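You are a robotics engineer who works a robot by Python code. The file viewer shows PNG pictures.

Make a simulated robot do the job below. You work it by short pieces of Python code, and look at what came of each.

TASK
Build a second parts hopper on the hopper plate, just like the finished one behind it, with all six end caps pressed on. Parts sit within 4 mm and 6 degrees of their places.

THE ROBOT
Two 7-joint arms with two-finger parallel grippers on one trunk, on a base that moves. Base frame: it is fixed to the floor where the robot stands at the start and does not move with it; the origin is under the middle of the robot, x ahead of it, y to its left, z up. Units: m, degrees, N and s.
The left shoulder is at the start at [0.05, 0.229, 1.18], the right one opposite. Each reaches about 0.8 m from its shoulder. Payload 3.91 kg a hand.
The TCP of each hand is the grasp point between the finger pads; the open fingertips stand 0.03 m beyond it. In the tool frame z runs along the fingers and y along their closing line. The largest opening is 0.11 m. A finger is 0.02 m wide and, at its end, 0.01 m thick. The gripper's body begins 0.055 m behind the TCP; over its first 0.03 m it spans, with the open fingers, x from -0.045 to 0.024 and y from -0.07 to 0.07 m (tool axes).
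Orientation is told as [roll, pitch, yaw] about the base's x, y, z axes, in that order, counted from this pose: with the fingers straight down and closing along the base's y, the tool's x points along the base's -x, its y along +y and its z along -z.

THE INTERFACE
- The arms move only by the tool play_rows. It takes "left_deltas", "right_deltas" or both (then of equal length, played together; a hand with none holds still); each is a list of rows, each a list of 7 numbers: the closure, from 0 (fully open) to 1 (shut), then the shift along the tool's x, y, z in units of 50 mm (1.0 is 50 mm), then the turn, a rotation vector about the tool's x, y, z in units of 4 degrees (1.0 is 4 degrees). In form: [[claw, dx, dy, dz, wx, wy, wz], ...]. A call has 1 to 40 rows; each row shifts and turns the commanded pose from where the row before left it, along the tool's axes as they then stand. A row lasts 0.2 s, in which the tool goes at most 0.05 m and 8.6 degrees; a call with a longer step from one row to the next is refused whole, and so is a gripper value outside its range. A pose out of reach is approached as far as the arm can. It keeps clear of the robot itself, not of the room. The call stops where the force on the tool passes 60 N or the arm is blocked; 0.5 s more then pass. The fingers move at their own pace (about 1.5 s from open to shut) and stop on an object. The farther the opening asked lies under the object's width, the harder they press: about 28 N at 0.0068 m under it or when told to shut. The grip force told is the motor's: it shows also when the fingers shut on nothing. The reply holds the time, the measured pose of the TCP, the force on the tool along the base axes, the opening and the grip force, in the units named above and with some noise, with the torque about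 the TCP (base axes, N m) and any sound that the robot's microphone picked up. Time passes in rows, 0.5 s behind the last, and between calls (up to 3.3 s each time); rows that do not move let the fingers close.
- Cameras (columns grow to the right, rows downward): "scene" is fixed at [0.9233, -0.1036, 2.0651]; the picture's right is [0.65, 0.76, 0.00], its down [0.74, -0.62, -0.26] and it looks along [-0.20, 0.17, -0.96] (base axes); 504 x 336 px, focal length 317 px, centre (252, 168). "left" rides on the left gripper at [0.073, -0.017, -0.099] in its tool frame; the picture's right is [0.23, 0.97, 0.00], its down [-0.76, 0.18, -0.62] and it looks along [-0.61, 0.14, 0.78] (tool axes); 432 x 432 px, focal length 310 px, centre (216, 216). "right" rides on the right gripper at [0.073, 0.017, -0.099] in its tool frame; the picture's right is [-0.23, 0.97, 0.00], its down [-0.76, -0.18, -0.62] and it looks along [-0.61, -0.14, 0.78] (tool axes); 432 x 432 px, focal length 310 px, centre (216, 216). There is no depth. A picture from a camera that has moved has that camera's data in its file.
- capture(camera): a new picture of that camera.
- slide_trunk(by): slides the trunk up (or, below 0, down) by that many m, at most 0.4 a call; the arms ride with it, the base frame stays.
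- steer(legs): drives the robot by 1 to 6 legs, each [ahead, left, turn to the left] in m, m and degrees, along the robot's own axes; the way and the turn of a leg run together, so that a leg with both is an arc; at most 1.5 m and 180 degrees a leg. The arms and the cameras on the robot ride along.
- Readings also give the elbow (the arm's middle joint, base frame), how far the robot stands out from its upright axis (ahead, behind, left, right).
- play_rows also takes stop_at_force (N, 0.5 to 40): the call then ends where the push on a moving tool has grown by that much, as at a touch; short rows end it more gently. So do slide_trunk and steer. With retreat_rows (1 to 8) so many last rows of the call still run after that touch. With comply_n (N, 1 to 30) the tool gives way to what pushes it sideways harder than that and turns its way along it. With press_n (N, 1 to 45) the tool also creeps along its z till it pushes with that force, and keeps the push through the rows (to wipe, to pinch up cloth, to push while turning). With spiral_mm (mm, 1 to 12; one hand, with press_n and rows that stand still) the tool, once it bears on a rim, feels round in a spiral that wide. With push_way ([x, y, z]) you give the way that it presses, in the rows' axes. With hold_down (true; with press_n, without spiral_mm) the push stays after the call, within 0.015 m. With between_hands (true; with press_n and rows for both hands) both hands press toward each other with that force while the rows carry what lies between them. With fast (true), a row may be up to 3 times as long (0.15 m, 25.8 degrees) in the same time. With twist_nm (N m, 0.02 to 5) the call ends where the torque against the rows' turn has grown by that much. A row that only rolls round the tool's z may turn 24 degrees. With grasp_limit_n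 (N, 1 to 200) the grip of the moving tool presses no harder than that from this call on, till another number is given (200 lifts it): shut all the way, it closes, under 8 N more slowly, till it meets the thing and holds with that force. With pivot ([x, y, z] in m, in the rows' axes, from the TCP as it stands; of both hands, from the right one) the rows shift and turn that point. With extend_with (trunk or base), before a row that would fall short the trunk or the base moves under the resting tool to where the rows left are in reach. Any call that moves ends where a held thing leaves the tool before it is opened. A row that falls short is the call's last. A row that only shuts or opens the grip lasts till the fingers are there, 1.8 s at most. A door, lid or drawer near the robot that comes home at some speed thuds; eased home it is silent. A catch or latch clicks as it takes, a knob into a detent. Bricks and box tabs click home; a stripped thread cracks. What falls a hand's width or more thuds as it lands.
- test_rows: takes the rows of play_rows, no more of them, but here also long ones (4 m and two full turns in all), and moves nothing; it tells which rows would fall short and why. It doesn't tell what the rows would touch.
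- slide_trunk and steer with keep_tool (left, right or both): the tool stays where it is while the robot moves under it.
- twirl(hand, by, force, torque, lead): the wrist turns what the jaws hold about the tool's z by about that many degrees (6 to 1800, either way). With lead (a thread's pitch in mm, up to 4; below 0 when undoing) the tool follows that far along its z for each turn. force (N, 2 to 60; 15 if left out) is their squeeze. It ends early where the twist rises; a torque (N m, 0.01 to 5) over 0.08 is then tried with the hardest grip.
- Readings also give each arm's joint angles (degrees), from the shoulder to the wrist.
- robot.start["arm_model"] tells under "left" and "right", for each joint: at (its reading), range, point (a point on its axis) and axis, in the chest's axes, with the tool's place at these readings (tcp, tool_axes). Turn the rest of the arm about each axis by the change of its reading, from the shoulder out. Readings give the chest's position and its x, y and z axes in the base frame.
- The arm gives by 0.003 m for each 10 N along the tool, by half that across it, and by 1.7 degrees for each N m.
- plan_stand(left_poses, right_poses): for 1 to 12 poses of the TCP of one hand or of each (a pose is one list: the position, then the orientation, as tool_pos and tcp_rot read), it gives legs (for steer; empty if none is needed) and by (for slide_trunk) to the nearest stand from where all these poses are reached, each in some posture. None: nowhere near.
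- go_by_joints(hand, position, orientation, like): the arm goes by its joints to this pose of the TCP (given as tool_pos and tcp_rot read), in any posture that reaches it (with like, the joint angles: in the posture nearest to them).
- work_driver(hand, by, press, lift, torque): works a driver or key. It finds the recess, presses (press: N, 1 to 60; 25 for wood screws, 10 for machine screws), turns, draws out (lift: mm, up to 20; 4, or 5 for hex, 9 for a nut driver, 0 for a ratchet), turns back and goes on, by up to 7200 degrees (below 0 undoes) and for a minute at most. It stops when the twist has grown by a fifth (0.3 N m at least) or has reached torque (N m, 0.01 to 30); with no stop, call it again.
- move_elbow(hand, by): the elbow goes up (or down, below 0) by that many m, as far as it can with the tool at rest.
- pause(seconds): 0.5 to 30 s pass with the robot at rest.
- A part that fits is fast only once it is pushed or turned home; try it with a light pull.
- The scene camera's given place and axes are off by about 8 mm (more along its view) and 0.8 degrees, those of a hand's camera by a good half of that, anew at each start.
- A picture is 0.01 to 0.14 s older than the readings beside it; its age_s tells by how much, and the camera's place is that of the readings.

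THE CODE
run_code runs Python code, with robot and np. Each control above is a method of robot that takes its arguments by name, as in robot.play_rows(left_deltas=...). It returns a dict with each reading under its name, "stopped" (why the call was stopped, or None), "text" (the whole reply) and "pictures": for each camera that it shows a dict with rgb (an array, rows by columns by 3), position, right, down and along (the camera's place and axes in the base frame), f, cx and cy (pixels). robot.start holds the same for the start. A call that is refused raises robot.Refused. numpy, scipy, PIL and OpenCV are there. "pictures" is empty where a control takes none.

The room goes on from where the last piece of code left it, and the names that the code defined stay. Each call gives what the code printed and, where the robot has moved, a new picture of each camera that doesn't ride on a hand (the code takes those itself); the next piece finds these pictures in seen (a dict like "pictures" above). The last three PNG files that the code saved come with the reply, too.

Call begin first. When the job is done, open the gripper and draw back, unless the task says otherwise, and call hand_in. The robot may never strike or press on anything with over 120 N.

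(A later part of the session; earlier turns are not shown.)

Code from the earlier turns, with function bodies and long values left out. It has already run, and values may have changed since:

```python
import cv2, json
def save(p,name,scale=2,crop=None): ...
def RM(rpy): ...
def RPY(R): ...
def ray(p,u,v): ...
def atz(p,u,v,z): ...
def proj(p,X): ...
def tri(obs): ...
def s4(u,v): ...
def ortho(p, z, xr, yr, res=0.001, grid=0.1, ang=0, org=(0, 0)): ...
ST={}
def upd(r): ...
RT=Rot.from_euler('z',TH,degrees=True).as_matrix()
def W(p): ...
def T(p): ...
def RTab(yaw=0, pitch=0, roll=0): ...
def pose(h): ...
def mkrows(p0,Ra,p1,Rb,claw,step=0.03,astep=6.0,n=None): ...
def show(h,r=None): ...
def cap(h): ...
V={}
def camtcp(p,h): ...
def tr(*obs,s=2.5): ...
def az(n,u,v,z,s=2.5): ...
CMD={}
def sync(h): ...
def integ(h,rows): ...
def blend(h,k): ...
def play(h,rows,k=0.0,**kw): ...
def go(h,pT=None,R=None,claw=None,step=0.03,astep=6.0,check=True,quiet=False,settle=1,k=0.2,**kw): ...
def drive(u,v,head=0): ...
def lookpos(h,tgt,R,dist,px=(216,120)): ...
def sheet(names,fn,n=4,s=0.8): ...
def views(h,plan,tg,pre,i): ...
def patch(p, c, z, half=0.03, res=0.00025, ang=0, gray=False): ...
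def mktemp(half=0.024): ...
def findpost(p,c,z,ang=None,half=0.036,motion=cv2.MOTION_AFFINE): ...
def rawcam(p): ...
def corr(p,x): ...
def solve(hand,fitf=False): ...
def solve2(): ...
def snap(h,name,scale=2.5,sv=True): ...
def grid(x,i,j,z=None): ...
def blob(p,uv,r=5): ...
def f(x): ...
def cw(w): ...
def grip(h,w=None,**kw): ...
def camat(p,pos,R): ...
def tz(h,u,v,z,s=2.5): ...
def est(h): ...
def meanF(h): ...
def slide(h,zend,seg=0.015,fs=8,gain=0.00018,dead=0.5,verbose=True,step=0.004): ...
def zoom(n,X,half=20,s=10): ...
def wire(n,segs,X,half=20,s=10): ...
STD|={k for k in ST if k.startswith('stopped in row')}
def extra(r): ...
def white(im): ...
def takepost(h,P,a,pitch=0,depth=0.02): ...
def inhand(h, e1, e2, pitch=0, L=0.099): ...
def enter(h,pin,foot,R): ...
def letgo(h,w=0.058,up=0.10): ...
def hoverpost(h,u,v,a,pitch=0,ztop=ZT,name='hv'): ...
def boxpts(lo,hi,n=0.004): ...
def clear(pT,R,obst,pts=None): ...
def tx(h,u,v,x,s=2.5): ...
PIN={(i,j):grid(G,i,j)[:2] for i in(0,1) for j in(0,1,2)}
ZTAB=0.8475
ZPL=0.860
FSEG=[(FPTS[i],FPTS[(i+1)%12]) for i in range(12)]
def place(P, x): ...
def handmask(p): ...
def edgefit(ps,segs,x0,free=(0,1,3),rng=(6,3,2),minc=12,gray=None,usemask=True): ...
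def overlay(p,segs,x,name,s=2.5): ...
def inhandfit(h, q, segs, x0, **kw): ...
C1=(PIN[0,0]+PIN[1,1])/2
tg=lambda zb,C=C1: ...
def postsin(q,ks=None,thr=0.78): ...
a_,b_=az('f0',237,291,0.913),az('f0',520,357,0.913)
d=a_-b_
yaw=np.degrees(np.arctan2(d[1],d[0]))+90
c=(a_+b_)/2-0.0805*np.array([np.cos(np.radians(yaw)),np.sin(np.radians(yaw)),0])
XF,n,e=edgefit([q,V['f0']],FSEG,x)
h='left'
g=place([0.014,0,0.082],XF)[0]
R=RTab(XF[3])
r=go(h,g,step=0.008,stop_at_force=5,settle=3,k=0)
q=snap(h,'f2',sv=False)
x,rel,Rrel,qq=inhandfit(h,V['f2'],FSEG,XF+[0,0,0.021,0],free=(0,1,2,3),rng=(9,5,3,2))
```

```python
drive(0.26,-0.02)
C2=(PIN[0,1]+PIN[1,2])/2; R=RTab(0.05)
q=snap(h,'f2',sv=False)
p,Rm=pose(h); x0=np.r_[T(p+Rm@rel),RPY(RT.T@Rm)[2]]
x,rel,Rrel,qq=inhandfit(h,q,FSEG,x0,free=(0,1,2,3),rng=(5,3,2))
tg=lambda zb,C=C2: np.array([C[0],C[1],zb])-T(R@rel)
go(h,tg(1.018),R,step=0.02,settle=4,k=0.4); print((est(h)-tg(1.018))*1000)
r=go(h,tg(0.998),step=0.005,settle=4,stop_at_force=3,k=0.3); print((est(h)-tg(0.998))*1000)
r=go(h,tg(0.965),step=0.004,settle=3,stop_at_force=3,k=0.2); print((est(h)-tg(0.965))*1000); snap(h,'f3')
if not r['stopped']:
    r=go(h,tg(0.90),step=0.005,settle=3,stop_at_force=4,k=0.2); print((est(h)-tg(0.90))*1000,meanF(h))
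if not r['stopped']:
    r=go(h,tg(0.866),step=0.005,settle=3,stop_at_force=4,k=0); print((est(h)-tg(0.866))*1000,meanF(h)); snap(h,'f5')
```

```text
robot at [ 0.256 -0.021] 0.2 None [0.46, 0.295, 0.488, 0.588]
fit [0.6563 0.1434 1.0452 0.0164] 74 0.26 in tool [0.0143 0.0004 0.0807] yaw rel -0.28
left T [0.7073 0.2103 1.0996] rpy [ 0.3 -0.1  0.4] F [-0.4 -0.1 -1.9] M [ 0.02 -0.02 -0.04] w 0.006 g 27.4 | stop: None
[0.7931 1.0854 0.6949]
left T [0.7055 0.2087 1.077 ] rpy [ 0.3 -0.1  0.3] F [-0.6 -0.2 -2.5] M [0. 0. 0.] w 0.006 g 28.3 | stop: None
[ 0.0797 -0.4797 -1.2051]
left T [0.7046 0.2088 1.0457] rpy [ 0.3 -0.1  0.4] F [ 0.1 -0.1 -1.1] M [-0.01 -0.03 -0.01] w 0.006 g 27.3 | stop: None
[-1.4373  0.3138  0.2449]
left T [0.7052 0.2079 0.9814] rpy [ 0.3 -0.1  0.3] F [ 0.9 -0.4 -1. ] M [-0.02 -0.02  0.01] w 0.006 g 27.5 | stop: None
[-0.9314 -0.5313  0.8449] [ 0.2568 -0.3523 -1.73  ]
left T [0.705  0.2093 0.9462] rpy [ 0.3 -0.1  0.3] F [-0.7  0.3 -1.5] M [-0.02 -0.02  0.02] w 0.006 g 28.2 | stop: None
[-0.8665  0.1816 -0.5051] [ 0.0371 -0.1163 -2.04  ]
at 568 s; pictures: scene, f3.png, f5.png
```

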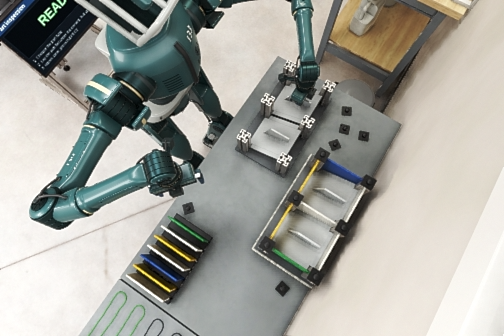

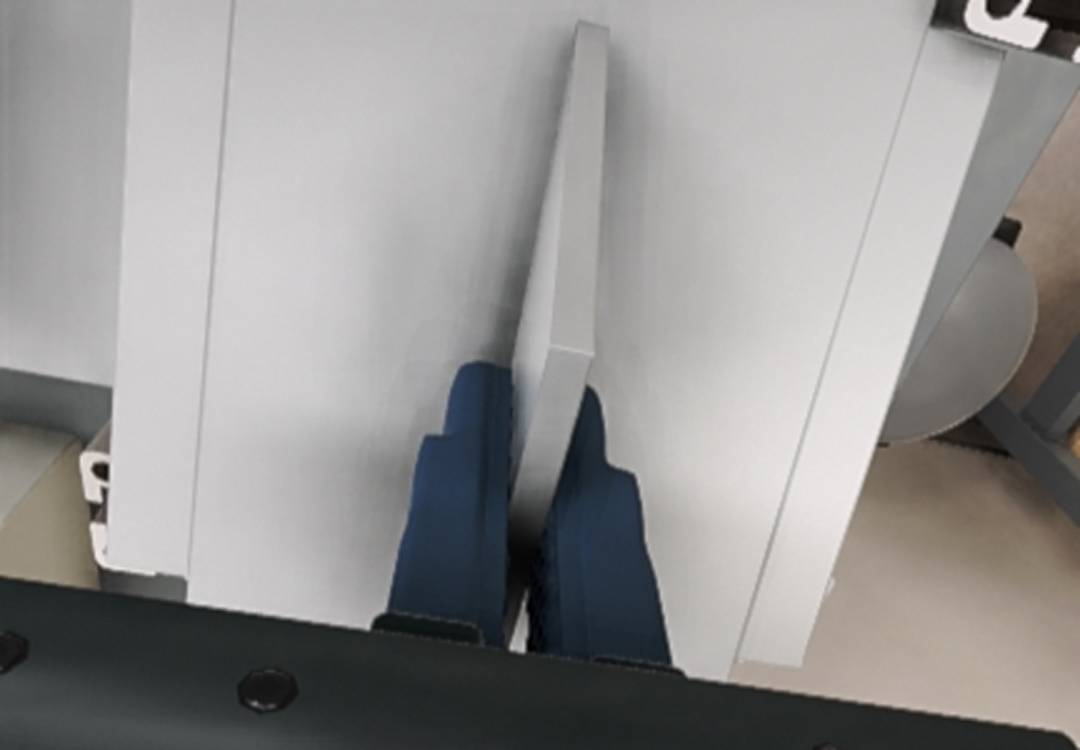

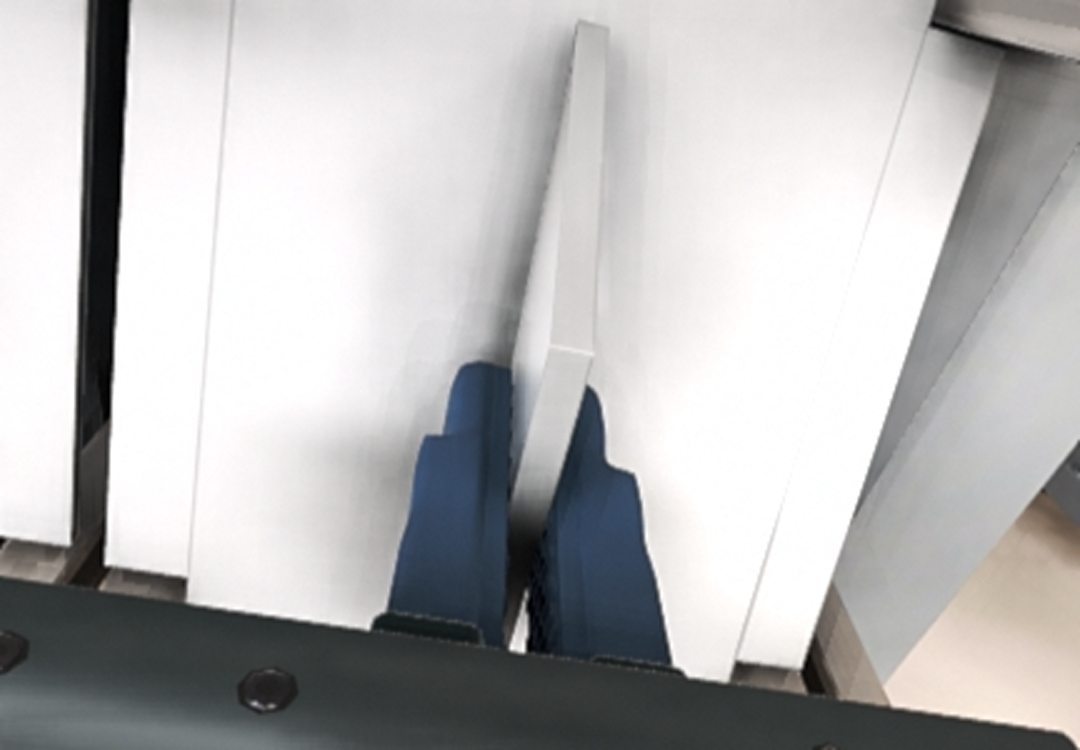

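```python
c=np.array([0.0007,0.0003,0])
r=go(h,tg(0.854)+c,step=0.002,settle=3,stop_at_force=4,k=0); print((est(h)-tg(0.860))*1000)
letgo(h,0.03,up=0.10)
for nm,p,yw in(('f6',[0.68,0.20,1.15],-10),('f7',[0.66,0.125,1.20],-10)):
    go(h,p,RTab(yw,5),settle=4,claw=0); q=snap(h,nm,sv=False)
    x,n,e=edgefit([q],FSEG,[*C2,ZPL,0]); print((x[:2]-C2)*1000,x[3],n,e); overlay(q,FSEG,x,nm); postsin(q)
x,n,e=edgefit([q],FSEG,[*C1,ZPL,0]); print((x[:2]-C1)*1000,x[3],n,e)
```

```text
STOPPED stopped in row 5 (left hand): the force on the tool changed by as much as was asked; the commanded pose now lies on the row's line, as far along as the tool got
left T [0.7057 0.2084 0.9412] rpy [-0.   0.2  0.4] F [0.2 0.2 0. ] M [-0.   -0.08 -0.02] w 0.006 g 27.5 | stop: stopped in row 5 (left hand): the force on the tool changed by as much as was asked; the commanded pose now lies on the row's line, as far along as the tool got
[-0.4446 -0.8084  1.007 ]
left T [0.7056 0.2084 0.9412] rpy [-0.   0.2  0.4] F [ 1.   0.4 -1.1] M [0.01 0.01 0.  ] w 0.0295 g 0.0 | stop: None
left T [0.7057 0.2093 1.0428] rpy [-0.   0.2  0.4] F [-0.   0.3  0. ] M [ 0.03  0.   -0.02] w 0.0295 g 0.1 | stop: None
left T [0.6803 0.2009 1.1485] rpy [ -0.3   4.9 -10.3] F [-0.  -0.1 -0.6] M [-0.03  0.02  0.03] w 0.1098 g 0.1 | stop: None
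[-1.0741  0.4116] 0.22381489841639274 158 0.1815768002045261
  post (1, 1) 0.91 [-0.2  1.8] -0.1 1.005
  post (1, 2) 0.8 [-1.4  1.9] -0.0 1.004
left T [0.6589 0.1253 1.2019] rpy [  0.    4.9 -10.3] F [-0.1 -0.5 -0.1] M [-0.03 -0.    0.03] w 0.1098 g 0.0 | stop: None
[-1.1173  0.6143] 0.07793433139548751 158 0.15290295799286624
  post (0, 1) 0.92 [-1.   1.7] -0.2 1.005
  post (0, 2) 0.89 [-0.9  1.2] -0.0 1.01
  post (1, 1) 0.91 [-0.3  1.6] -0.2 1.007
[-0.7832  1.8975] 0.15892854046797736 141 0.14243624633328622
at 579 s; pictures: scene, f6.png, f7.png
```

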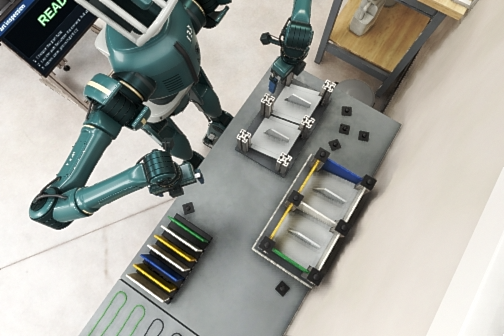

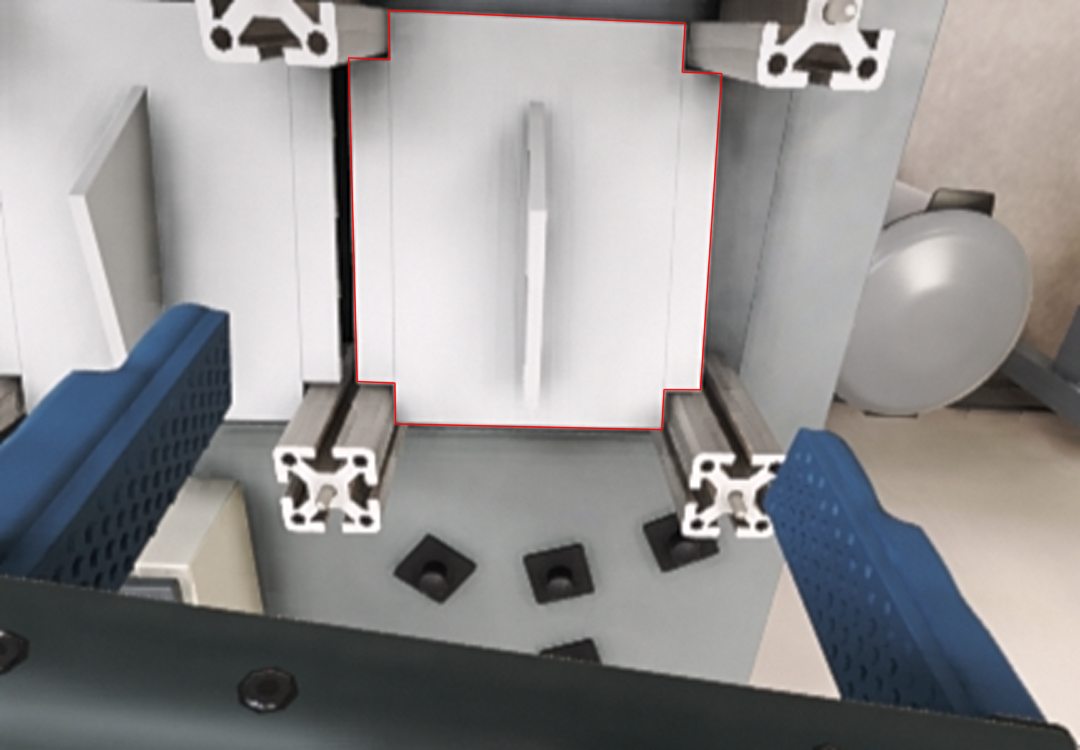

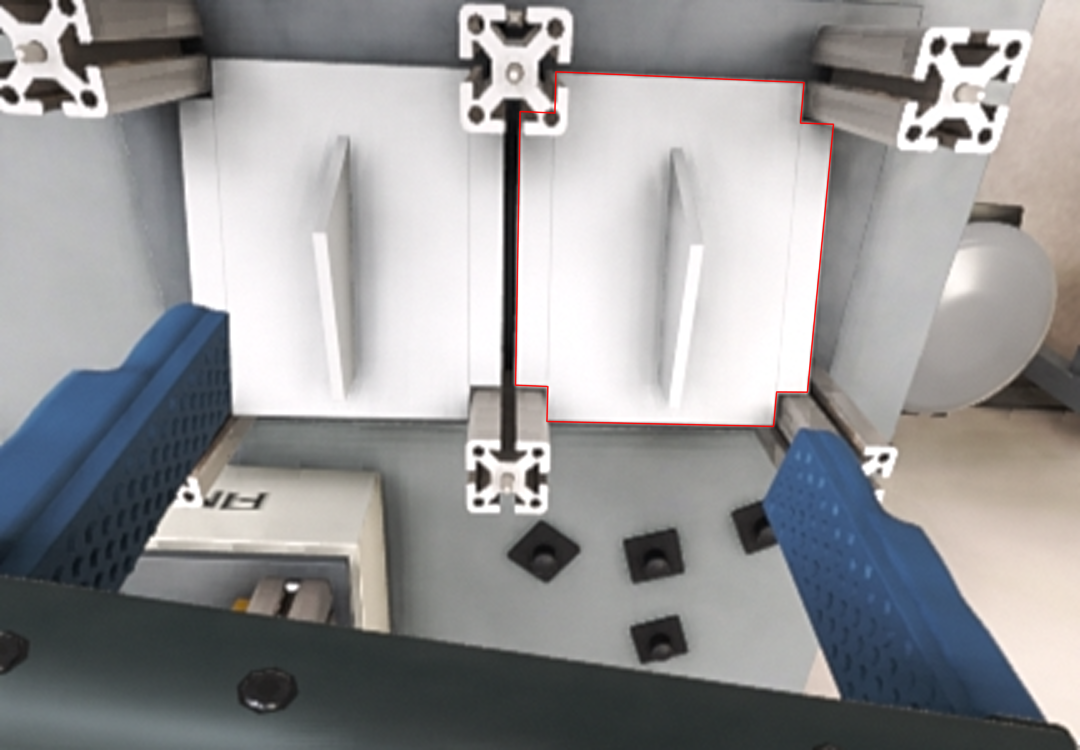

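```python
go('left',[0.60,0.36,1.20],RTab(40,0))
go('right',[0.57,-0.50,1.16],RTab(0,8),settle=4); snap('right','k0')
go('right',[0.57,-0.60,1.16],RTab(0,8),settle=4); snap('right','k1',sv=False)
go('right',[0.61,-0.47,1.16],RTab(-80,0),settle=4); snap('right','k2')
go('right',[0.66,-0.58,1.17],RTab(-170,8),settle=4); snap('right','k3')
```

```text
left T [0.6003 0.3605 1.2016] rpy [-0.2 -0.1 39.8] F [-0.5  0.3  0.1] M [ 0.02  0.04 -0.02] w 0.1098 g 0.1 | stop: None
Traceback (most recent call last):
  File "code61", line 3, in <module>
    go('right',[0.57,-0.50,1.16],RTab(0,8),settle=4); snap('right','k0')
    ~~^^^^^^^^^^^^^^^^^^^^^^^^^^^^^^^^^^^^^^^^^^^^^^
  File "code13", line 33, in go
    if 'every row is in reach' not in t['text']: raise RuntimeError(t['text'])
                                                 ^^^^^^^^^^^^^^^^^^^^^^^^^^^^^
RuntimeError: right hand would fall short: row 6, 7 (row 6: joint 6 at its end (1 is at the shoulder); short by 0.022 m and 5.0 degrees; another posture of the arm reaches the last pose; with extend_with the robot looks for a place from which the rows are in reach)
at 581 s; pictures: scene
```

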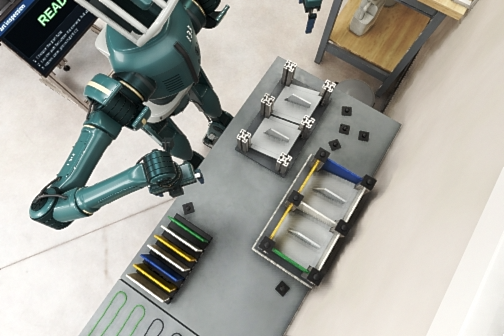

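```python
for nm,p,yw,pt in(('k0',[0.57,-0.50,1.14],0,0),('k1',[0.57,-0.60,1.14],0,0),('k2',[0.61,-0.45,1.15],-80,0),('k3',[0.66,-0.55,1.15],-170,0)):
    try: go('right',p,RTab(yw,pt),settle=4); snap('right',nm,sv=nm!='k1')
    except RuntimeError as e: print(str(e)[:300])
```

```text
right T [ 0.5698 -0.5007  1.14  ] rpy [-0.1 -0.1  0.2] F [ 0.2 -0.1  0.7] M [0.02 0.02 0.02] w 0.1102 g 0.1 | stop: None
right hand would fall short: row 2, 3, 4 (row 2: joint 7 at its end (1 is at the shoulder); short by 0.008 m and 0.0 degrees; another posture of the arm reaches the last pose; with extend_with the robot looks for a place from which the rows are in reach)
right T [ 0.6085 -0.4497  1.1504] rpy [ -0.2   0.2 -80. ] F [ 0.   0.1 -0.2] M [ 0.03  0.   -0.02] w 0.1102 g 0.0 | stop: None
right T [ 0.6592 -0.5491  1.151 ] rpy [   0.    -0.1 -170. ] F [ 0.5 -0.6  0.6] M [0.01 0.01 0.  ] w 0.1102 g 0.1 | stop: None
at 591 s; pictures: scene, k0.png, k2.png, k3.png
```

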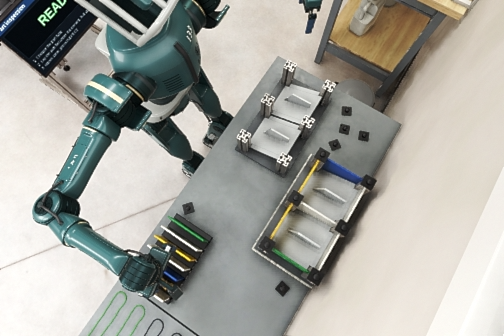

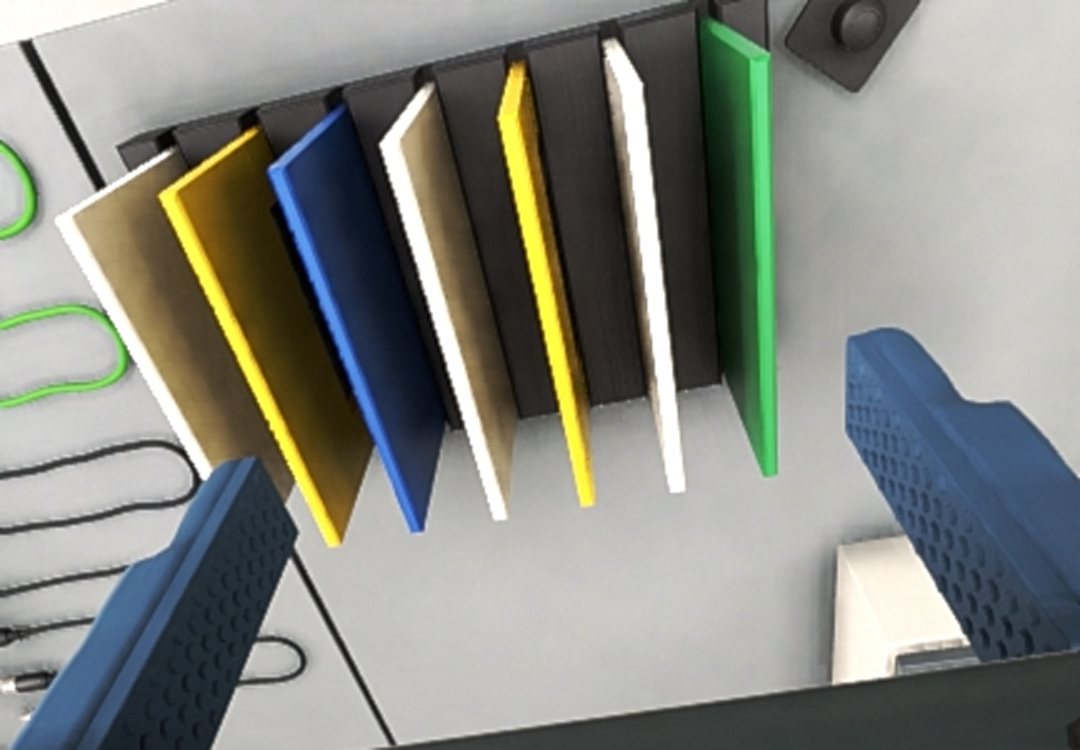

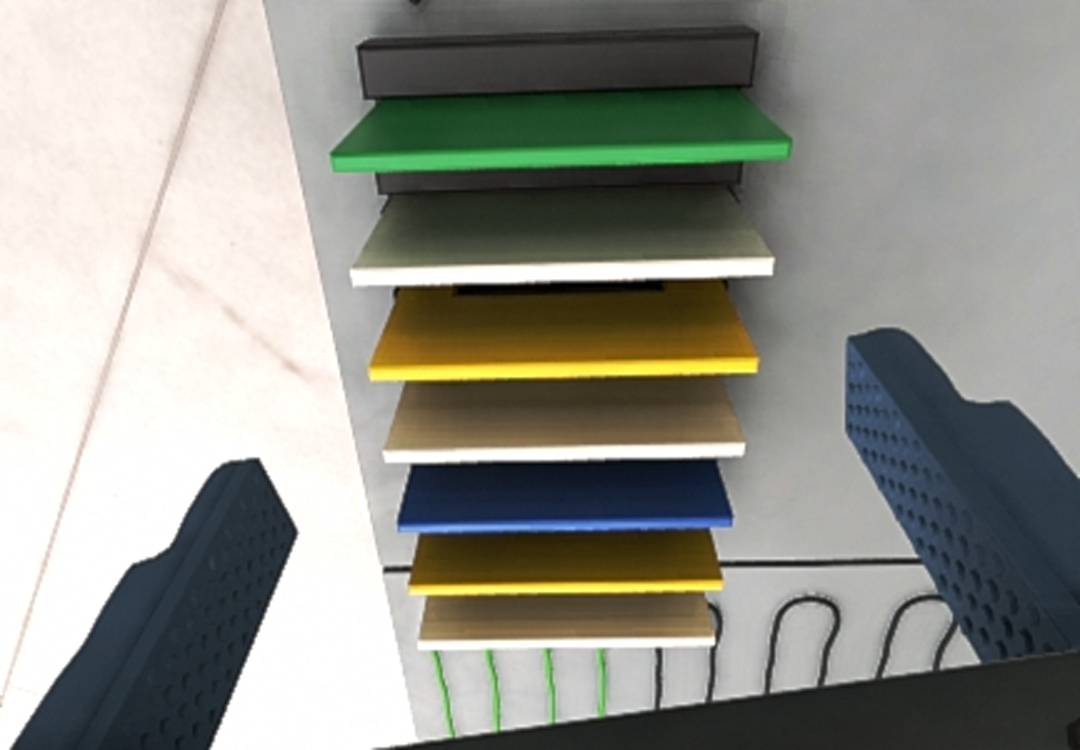

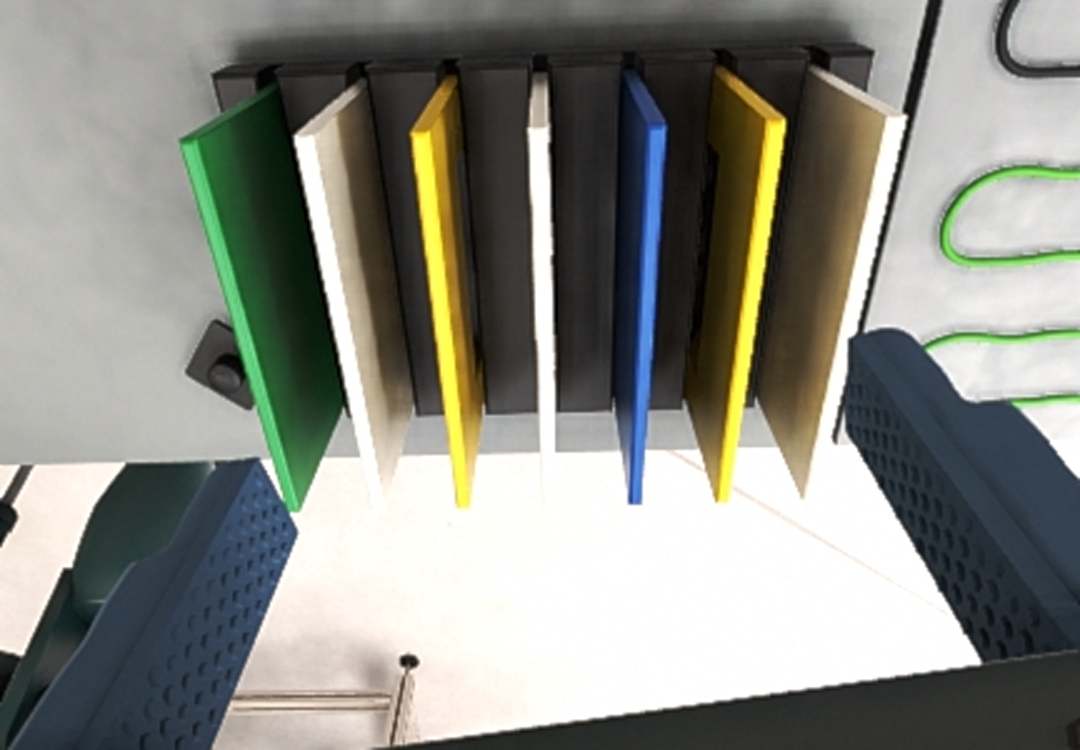

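```python
near={'k0':[(760,57),(636,87),(507,116),(389,146),(277,171),(168,195),(63,217)],'k2':[(332,163),(351,276),(369,373),(384,457),(398,526),(409,588),(418,643)],'k3':[(291,510),None,(463,506),None,(635,503),(723,501),None],'b3':[(814,121),(698,147),None,(478,196),(376,221),(275,243),(181,264)]}
far={'k0':[(770,474),(678,491),(588,505),(500,519),(418,531),(334,546),None],'k2':[(791,147),(773,266),(759,365),(745,449),(733,519),(722,583),(714,638)],'k3':[(188,142),(305,137),(421,133),(539,128),(657,125),(776,120),(897,116)],'b3':[(816,504),(728,519),(643,532),(560,545),(479,557),(400,571),(323,583)]}
PAN=[]
for i in range(7):
    a,e1=tr(*[(n,*near[n][i]) for n in near if near[n][i]]); b,e2=tr(*[(n,*far[n][i]) for n in far if far[n][i]])
    d=b-a; PAN.append(np.r_[(a+b)/2,np.degrees(np.arctan2(d[1],d[0]))]); print(i,PAN[-1],round(np.linalg.norm(d),4),e1,e2)
```

```text
0 [ 0.6136 -0.4319  0.9692 -1.3966] 0.1501 0.8 1.7
1 [ 0.6129 -0.4697  0.9704 -1.7669] 0.1505 0.7 1.4
2 [ 0.6121 -0.5084  0.9693 -1.237 ] 0.1506 0.3 1.6
3 [ 0.6113 -0.5461  0.9704 -1.5914] 0.1506 0.8 1.2
4 [ 0.6106 -0.5841  0.9691 -1.3322] 0.1501 0.7 1.3
5 [ 0.6097 -0.6225  0.9691 -1.1993] 0.1503 0.8 0.8
6 [ 0.6088 -0.66    0.9694 -1.8692] 0.1509 0.5 1.2
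at 591 s; pictures: none, as the robot has not moved
```

```python
HT=0.003; HL=0.075
TOPSEG=[(np.array(a),np.array(b)) for a,b in[((-HL,-HT,0),(HL,-HT,0)),((-HL,HT,0),(HL,HT,0)),((HL,-HT,0),(HL,HT,0)),((-HL,-HT,0),(-HL,HT,0))]]
def hoverpanel(i,h='right',flip=0):
    x=PAN[i].copy(); x[3]=-1.3+flip; R=RTab(x[3]); g=place([-0.015,0,-0.012],x)[0]
    go(h,g+[0,0,0.075],R,claw=cw(0.022),settle=4,k=0.4); q=snap(h,'hv',sv=False); overlay(q,TOPSEG,x,'hv')
    return g,R
go('right',[0.60,-0.45,1.12],RTab(-80),claw=cw(0.022))
g,R=hoverpanel(0)
```

```text
right T [ 0.6    -0.4499  1.1196] rpy [  0.1  -0.1 -80.1] F [-0.6 -0.1 -0.2] M [0.   0.   0.01] w 0.0223 g 0.1 | stop: None
right T [ 0.5999 -0.4322  1.0304] rpy [-0.   0.1 -1.5] F [0.8 0.5 0. ] M [-0.03 -0.01  0.03] w 0.0223 g 0.0 | stop: None
at 599 s; pictures: scene, hv.png
```

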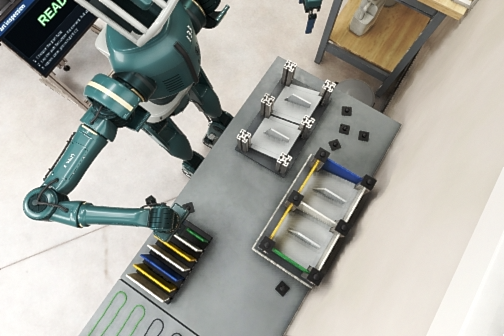

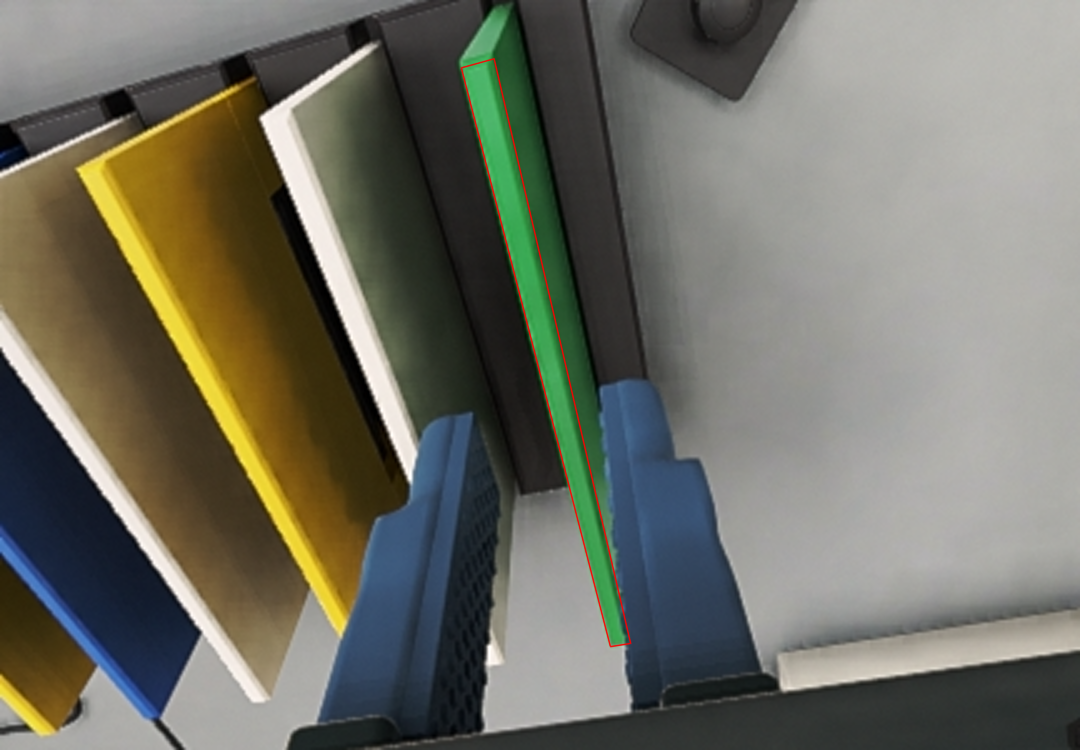

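```python
def takepanel(g,h='right'):
    r=go(h,g,step=0.008,stop_at_force=4,settle=3,k=0); assert not r['stopped']
    grip(h); assert 0.004<ST[h+'_gripper_width']<0.008
    r=go(h,g+[0,0,0.04],step=0.005,stop_at_force=8,settle=3,k=0); print(meanF(h)); assert not r['stopped']
    go(h,[g[0],g[1],1.125],step=0.02,settle=3); snap(h,'held')
takepanel(g)
```

```text
right T [ 0.5993 -0.431   0.9571] rpy [-0.   0.1 -1.5] F [ 0.3 -0.1  0.1] M [-0.03 -0.02 -0.01] w 0.0223 g 0.1 | stop: None
right T [ 0.5994 -0.4306  0.9571] rpy [-0.   0.1 -1.5] F [1.  0.8 0.4] M [0.   0.   0.03] w 0.0055 g 28.6 | stop: None
right T [ 0.5992 -0.4332  0.9988] rpy [-0.   0.1 -1.5] F [-0.  -0.4 -1.1] M [-0.03 -0.   -0.01] w 0.0055 g 27.8 | stop: None
[ 0.0308  0.1999 -0.82  ]
right T [ 0.5999 -0.4315  1.1258] rpy [-0.   0.1 -1.5] F [ 0.2 -0.6 -1.3] M [ 0.02 -0.02 -0.02] w 0.0055 g 27.0 | stop: None
at 608 s; pictures: scene, held.png
```

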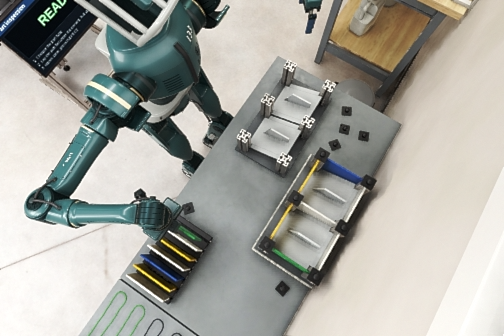

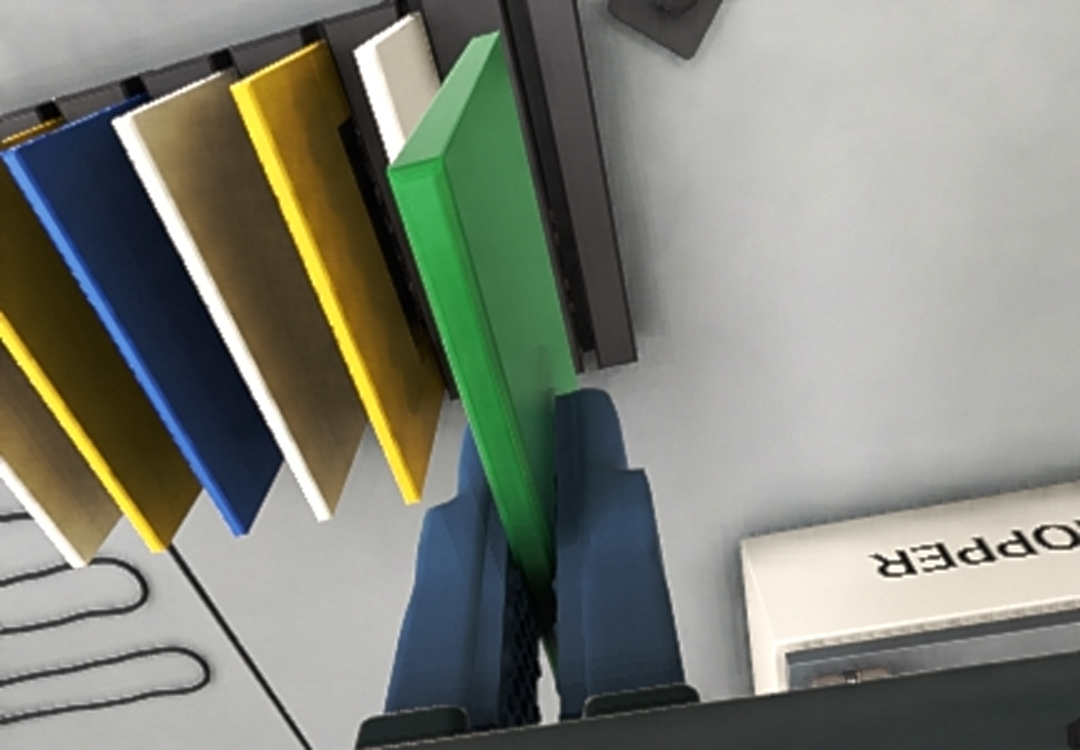

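```python
h='right'
print(tz(h,387,168,-0.0125),tz(h,441,156,-0.0125))
for z in(0.095,0.103,0.11): print(tz(h,475,38,z),tz(h,499,32,z))
Cw=(PIN[0,0]+PIN[1,0])/2; R=RTab(0.05)
go(h,[0.66,-0.2,1.125],R,step=0.025)
tg=lambda z: np.array([Cw[0]-0.0145,Cw[1],z])
go(h,tg(1.125),R,step=0.025,settle=4,k=0.4); print((est(h)-tg(1.125))*1000)
go(h,tg(1.095),step=0.005,settle=4,stop_at_force=3,k=0.3); print((est(h)-tg(1.095))*1000)
q=snap(h,'w0'); postsin(q,thr=0.6)
```

```text
[ 0.0611 -0.0024 -0.0125] [ 0.0609  0.0033 -0.0125]
[ 0.0614 -0.0013  0.095 ] [0.0613 0.0039 0.095 ]
[ 0.0608 -0.0021  0.103 ] [0.0607 0.0033 0.103 ]
[ 0.0603 -0.0028  0.11  ] [0.0602 0.0028 0.11  ]
right T [ 0.6598 -0.203   1.1265] rpy [ 0.2 -0.4 -0.1] F [ 0.4 -0.8 -1.5] M [0.01 0.03 0.01] w 0.0055 g 27.7 | stop: None
right T [ 0.6763 -0.0459  1.126 ] rpy [ 0.  -0.3 -0. ] F [-0.5  0.7 -1.1] M [-0.02  0.02 -0.02] w 0.0055 g 28.3 | stop: None
[-1.4942 -0.8343 -0.208 ]
right T [ 0.6775 -0.0459  1.0946] rpy [ 0.  -0.3 -0. ] F [ 0.1 -0.1 -1.7] M [ 0.01  0.03 -0.02] w 0.0055 g 27.5 | stop: None
[ 0.4294 -0.5432 -0.058 ]
at 616 s; pictures: scene, w0.png
```

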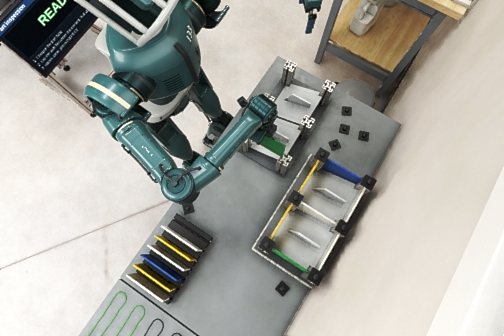

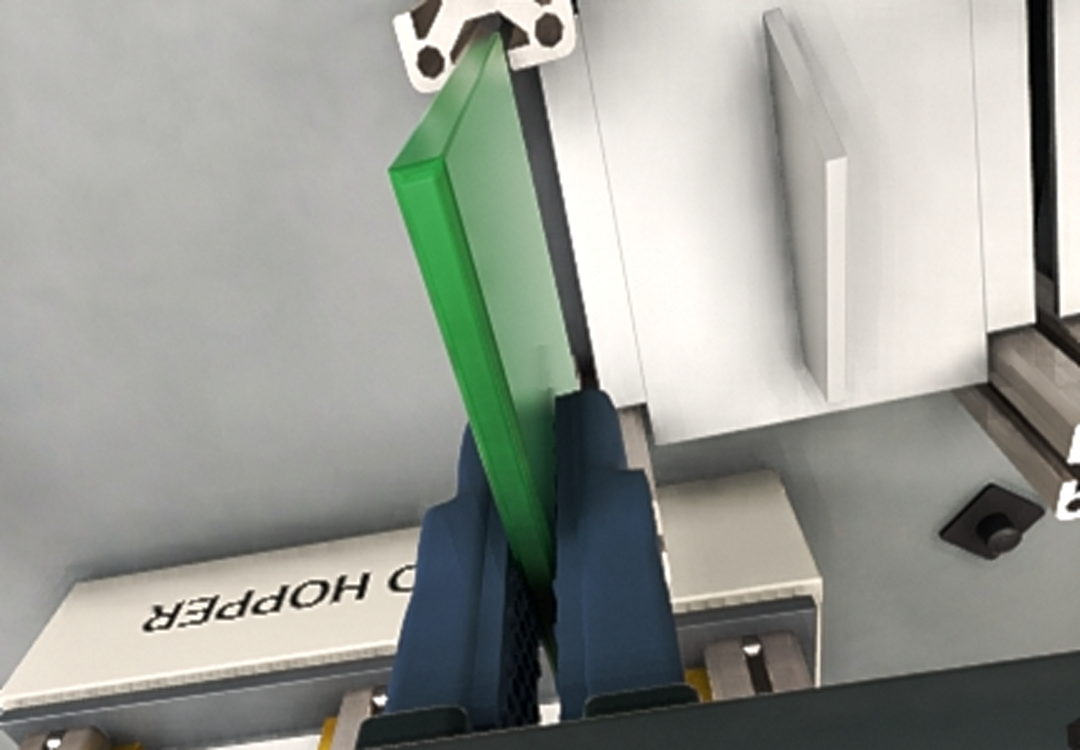

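```python
def holes(h,q,post,side):
    # the two corner holes of a post's top on the side (unit vector, table frame) that faces the panel -> their middle in tool axes
    p,R=q['tcp'],q['R']; qq=camat(q,p,R); s=np.array(side,float); t=np.array([-s[1],s[0]]); out=[]
    for sg in(-1,1):
        c=PIN[post]+0.014*s+sg*0.014*t
        for it in range(3):
            im=patch(qq,c,0.980,0.0052,0.0002).astype(float); g=im.max(2); gg=np.arange(-0.0052,0.0053,0.0002); X,Y=np.meshgrid(gg,gg)
            thr=(np.percentile(g,85)+np.percentile(g,10))/2; m=(g<thr).astype(np.uint8)
            n,lab,st,cen=cv2.connectedComponentsWithStats(m); k=1+np.argmin([np.hypot(*(cc-26))+(1e3 if a[4]<150 else 0) for cc,a in zip(cen[1:],st[1:])])
            c=c+(cen[k]-26)*0.0002
        out.append((c,st[k][4]*0.04))
    mid=(out[0][0]+out[1][0])/2; d=out[1][0]-out[0][0]
    rel=R.T@(W([*mid,0.980])-p); print('holes: spacing %.4f areas %.0f %.0f'%(np.linalg.norm(d),out[0][1],out[1][1]),'mid in tool',rel,'vs grid',((mid-PIN[post]-0.014*s)*1000).round(1)); return rel
rel=holes(h,q,(0,0),(1,0))
```

```text
holes: spacing 0.0284 areas 32 33 mid in tool [ 0.0577 -0.0006  0.1143] vs grid [-0.8 -0.9]
at 616 s; pictures: none, as the robot has not moved
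```

```python
p=T(CMD[h][0])+[-0.0003,-0.0009,0]
go(h,[p[0],p[1],1.089],step=0.003,settle=3,stop_at_force=3,k=0)
q=snap(h,'w0',sv=False); rel=holes(h,q,(0,0),(1,0))
r=go(h,[p[0],p[1],1.072],step=0.002,settle=3,stop_at_force=3,k=0); print(meanF(h))
q=snap(h,'w1')
```

```text
right T [ 0.6782 -0.0462  1.0891] rpy [ 0.  -0.3 -0. ] F [-0.2 -1.  -1.7] M [-0.   -0.01  0.  ] w 0.0055 g 28.2 | stop: None
holes: spacing 0.0284 areas 33 34 mid in tool [ 0.0572 -0.0003  0.1088] vs grid [ 0.3 -1. ]
right T [ 0.678  -0.047   1.0712] rpy [-0.1  0.  -0.1] F [-1.1  1.  -1.1] M [0.04 0.03 0.05] w 0.0055 g 28.3 | stop: None
[ 0.1089  0.2489 -0.83  ]
at 619 s; pictures: scene, w1.png
```

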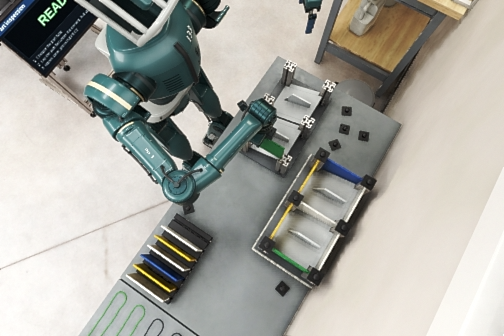

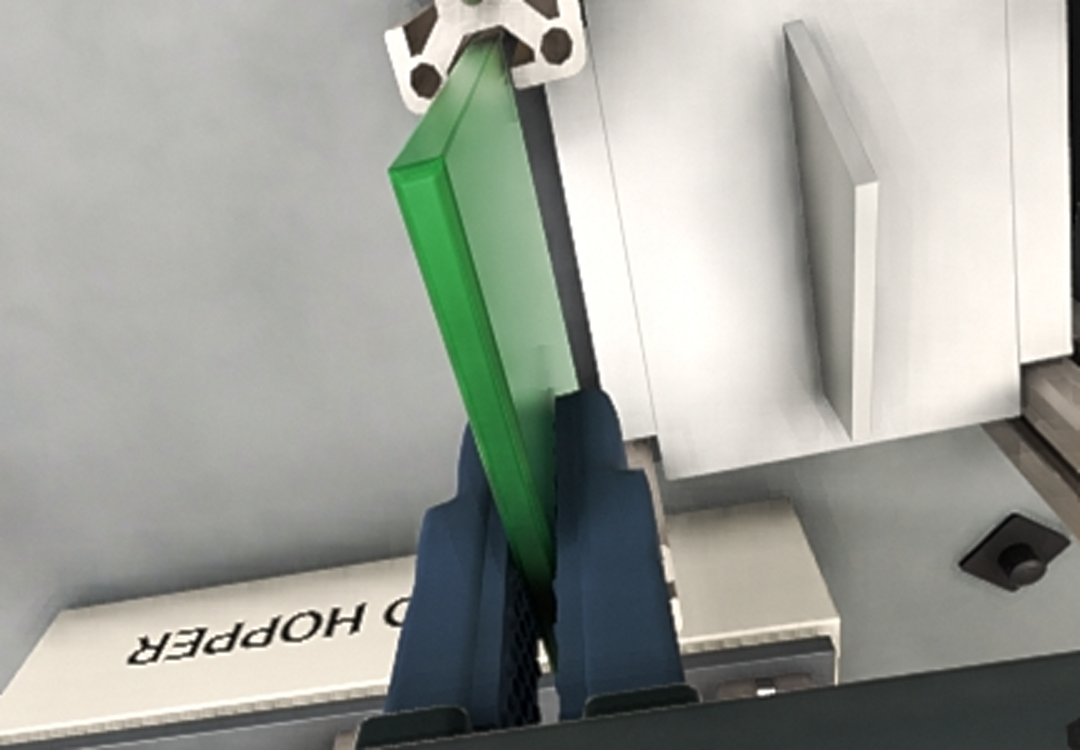

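```python
slide(h,0.955,seg=0.02,fs=4)
q=snap(h,'w1')
```

```text
[ 0.6785 -0.0465  1.0519] F [ 0.3  0.1 -0.9] M [-0.04  0.01  0.  ]
[ 0.678  -0.0462  1.0324] F [-0.1  0.2 -0.9] M [0.03 0.05 0.03]
[ 0.6788 -0.0458  1.0128] F [ 0.3  0.2 -1. ] M [0.03 0.01 0.03]
[ 0.6793 -0.0477  0.9925] F [ 0.1  0.5 -1.2] M [ 0.07 -0.02  0.05]
[ 0.6784 -0.0468  0.9729] F [ 0.3  0.2 -1.2] M [-0.01 -0.06  0.01]
STOPPED stopped in row 5 (right hand): the force on the tool changed by as much as was asked; the commanded pose now lies on the row's line, as far along as the tool got
[ 0.6794 -0.0466  0.9641] F [ 0.2 -0.   0.2] M [0.01 0.04 0.  ]
at 631 s; pictures: scene, w1.png
```

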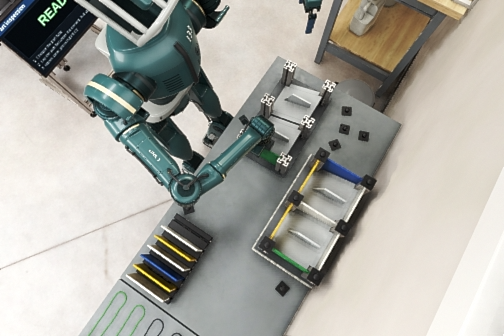

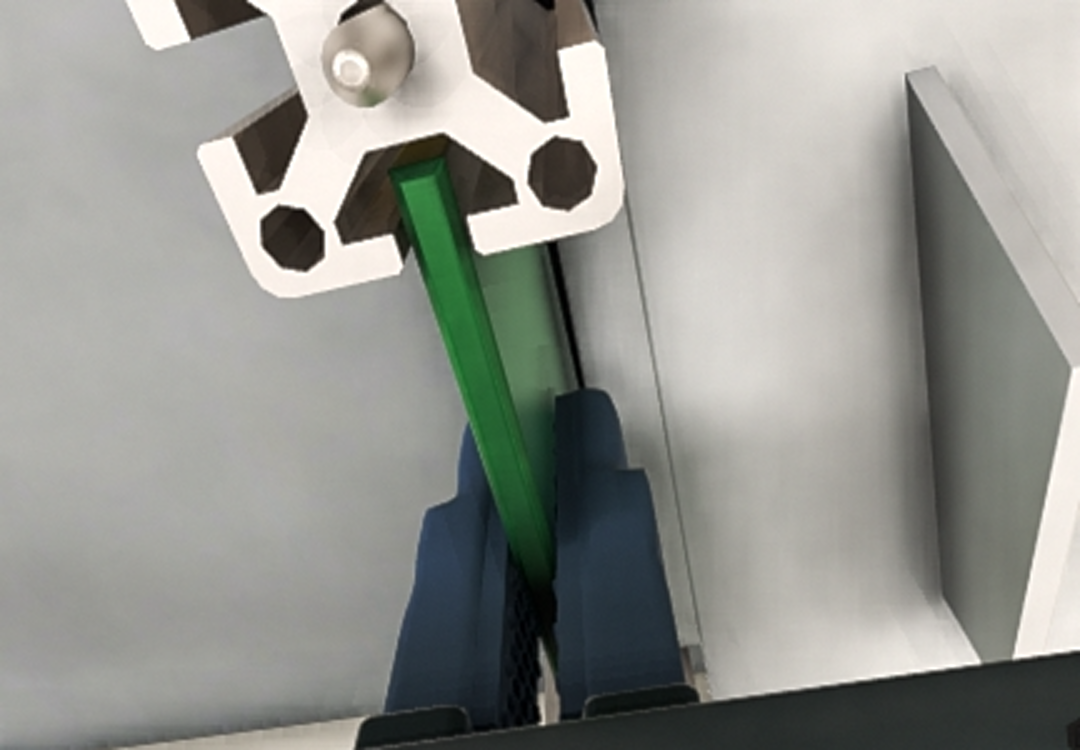

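```python
def placepanel(near,far,h='right',xend=0.0608):
    d=PIN[far]-PIN[near]; yaw=np.degrees(np.arctan2(d[1],d[0])); e=d/np.linalg.norm(d); R=RTab(yaw)
    c=PIN[near]+e*(0.010+xend)
    go(h,[*c,1.125],R,step=0.025,settle=4,k=0.4,quiet=True)
    r=go(h,[*c,1.098],step=0.005,settle=4,stop_at_force=3,k=0.3); assert not r['stopped']
    for z in(1.092,1.088):
        q=snap(h,'w0',sv=False); rel=holes(h,q,near,np.round(e))
        err=np.array([rel[0]+0.014-(xend+0.010),rel[1]-0.0005,0]); assert np.abs(err).max()<0.004
        c=T(CMD[h][0])[:2]+0.7*T(R@err)[:2]
        r=go(h,[*c,z],step=0.003,settle=3,stop_at_force=3,k=0,quiet=True); assert not r['stopped']
    q=snap(h,'w0',sv=False); rel=holes(h,q,near,np.round(e))
    r=go(h,[*c,1.072],step=0.002,settle=3,stop_at_force=3,k=0)
    if r['stopped']: snap(h,'stuck'); return False
    slide(h,0.955,seg=0.02,fs=4); snap(h,'w1'); z=T(pose(h)[0])[2]; return z
letgo('right',0.02,up=0.10)
go('right',[0.62,-0.30,1.08],RTab(-1.3),quiet=True)
g,R=hoverpanel(1); takepanel(g)
go('right',[0.66,-0.15,1.125],RTab(0),step=0.025,quiet=True)
placepanel((0,1),(1,1))
```

```text
right T [ 0.679  -0.046   0.9637] rpy [-0.2  0.1 -0.1] F [ 0.7 -0.3 -0.6] M [-0.02  0.02  0.01] w 0.0196 g 0.1 | stop: None
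right T [ 0.6776 -0.0461  1.0646] rpy [-0.2  0.  -0.1] F [-0.3  0.2  0. ] M [0.01 0.02 0.01] w 0.0196 g 0.1 | stop: None
right T [ 0.5979 -0.4709  1.0334] rpy [ 0.4 -0.3 -1.4] F [ 0.7  0.2 -0.1] M [ 0.   -0.02  0.  ] w 0.0219 g 0.1 | stop: None
right T [ 0.5999 -0.4683  0.9576] rpy [ 0.4 -0.3 -1.4] F [-0.9 -0.5  0.6] M [-0.01  0.03  0.01] w 0.0219 g 0.0 | stop: None
right T [ 0.5997 -0.4685  0.9577] rpy [ 0.  -0.2 -1.3] F [ 1.5 -1.3  0.1] M [-0.13  0.02  0.06] w 0.0055 g 27.7 | stop: None
right T [ 0.5984 -0.4679  0.9968] rpy [ 0.2 -0.2 -1.3] F [ 0.  -0.9 -1.8] M [0.01 0.01 0.01] w 0.0055 g 27.8 | stop: None
[ 0.0229 -0.1956 -0.69  ]
right T [ 0.6    -0.467   1.1227] rpy [ 0.2 -0.2 -1.3] F [ 0.4  0.2 -0.9] M [0.02 0.   0.03] w 0.0055 g 27.7 | stop: None
right T [0.6761 0.1249 1.0989] rpy [-0.1  0.   0.1] F [-0.2  0.6 -0.6] M [-0.01  0.03 -0.01] w 0.0055 g 28.3 | stop: None
holes: spacing 0.0287 areas 27 34 mid in tool [0.0558 0.0005 0.1189] vs grid [-0.7  0.6]
holes: spacing 0.0287 areas 29 34 mid in tool [0.0567 0.0015 0.1119] vs grid [0.2 0.9]
holes: spacing 0.0284 areas 33 34 mid in tool [ 0.0565 -0.0004  0.1082] vs grid [-0.1 -0.2]
right T [0.6786 0.1255 1.0735] rpy [-0.1  0.   0.1] F [0.7 0.2 0. ] M [-0.03 -0.02 -0.03] w 0.0055 g 28.0 | stop: None
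[0.6785 0.125  1.0511] F [-0.3  0.1 -1. ] M [-0.02  0.04 -0.02]
[0.6784 0.1249 1.0323] F [ 0.2  0.4 -1.1] M [-0.    0.02 -0.02]
[0.6772 0.1261 1.0124] F [ 0.  -0.1 -0.6] M [0.01 0.05 0.01]
[0.6785 0.1249 0.9922] F [-0.3 -0.2 -1.1] M [ 0.03 -0.01  0.03]
[0.6787 0.126  0.9718] F [-0.1  0.1 -1.1] M [-0.02  0.04 -0.01]
STOPPED stopped in row 5 (right hand): the force on the tool changed by as much as was asked; the commanded pose now lies on the row's line, as far along as the tool got
[0.6775 0.1252 0.9647] F [ 0.   0.  -0.2] M [ 0.02 -0.12  0.  ]
at 677 s; pictures: scene, hv.png, held.png, w1.png
```

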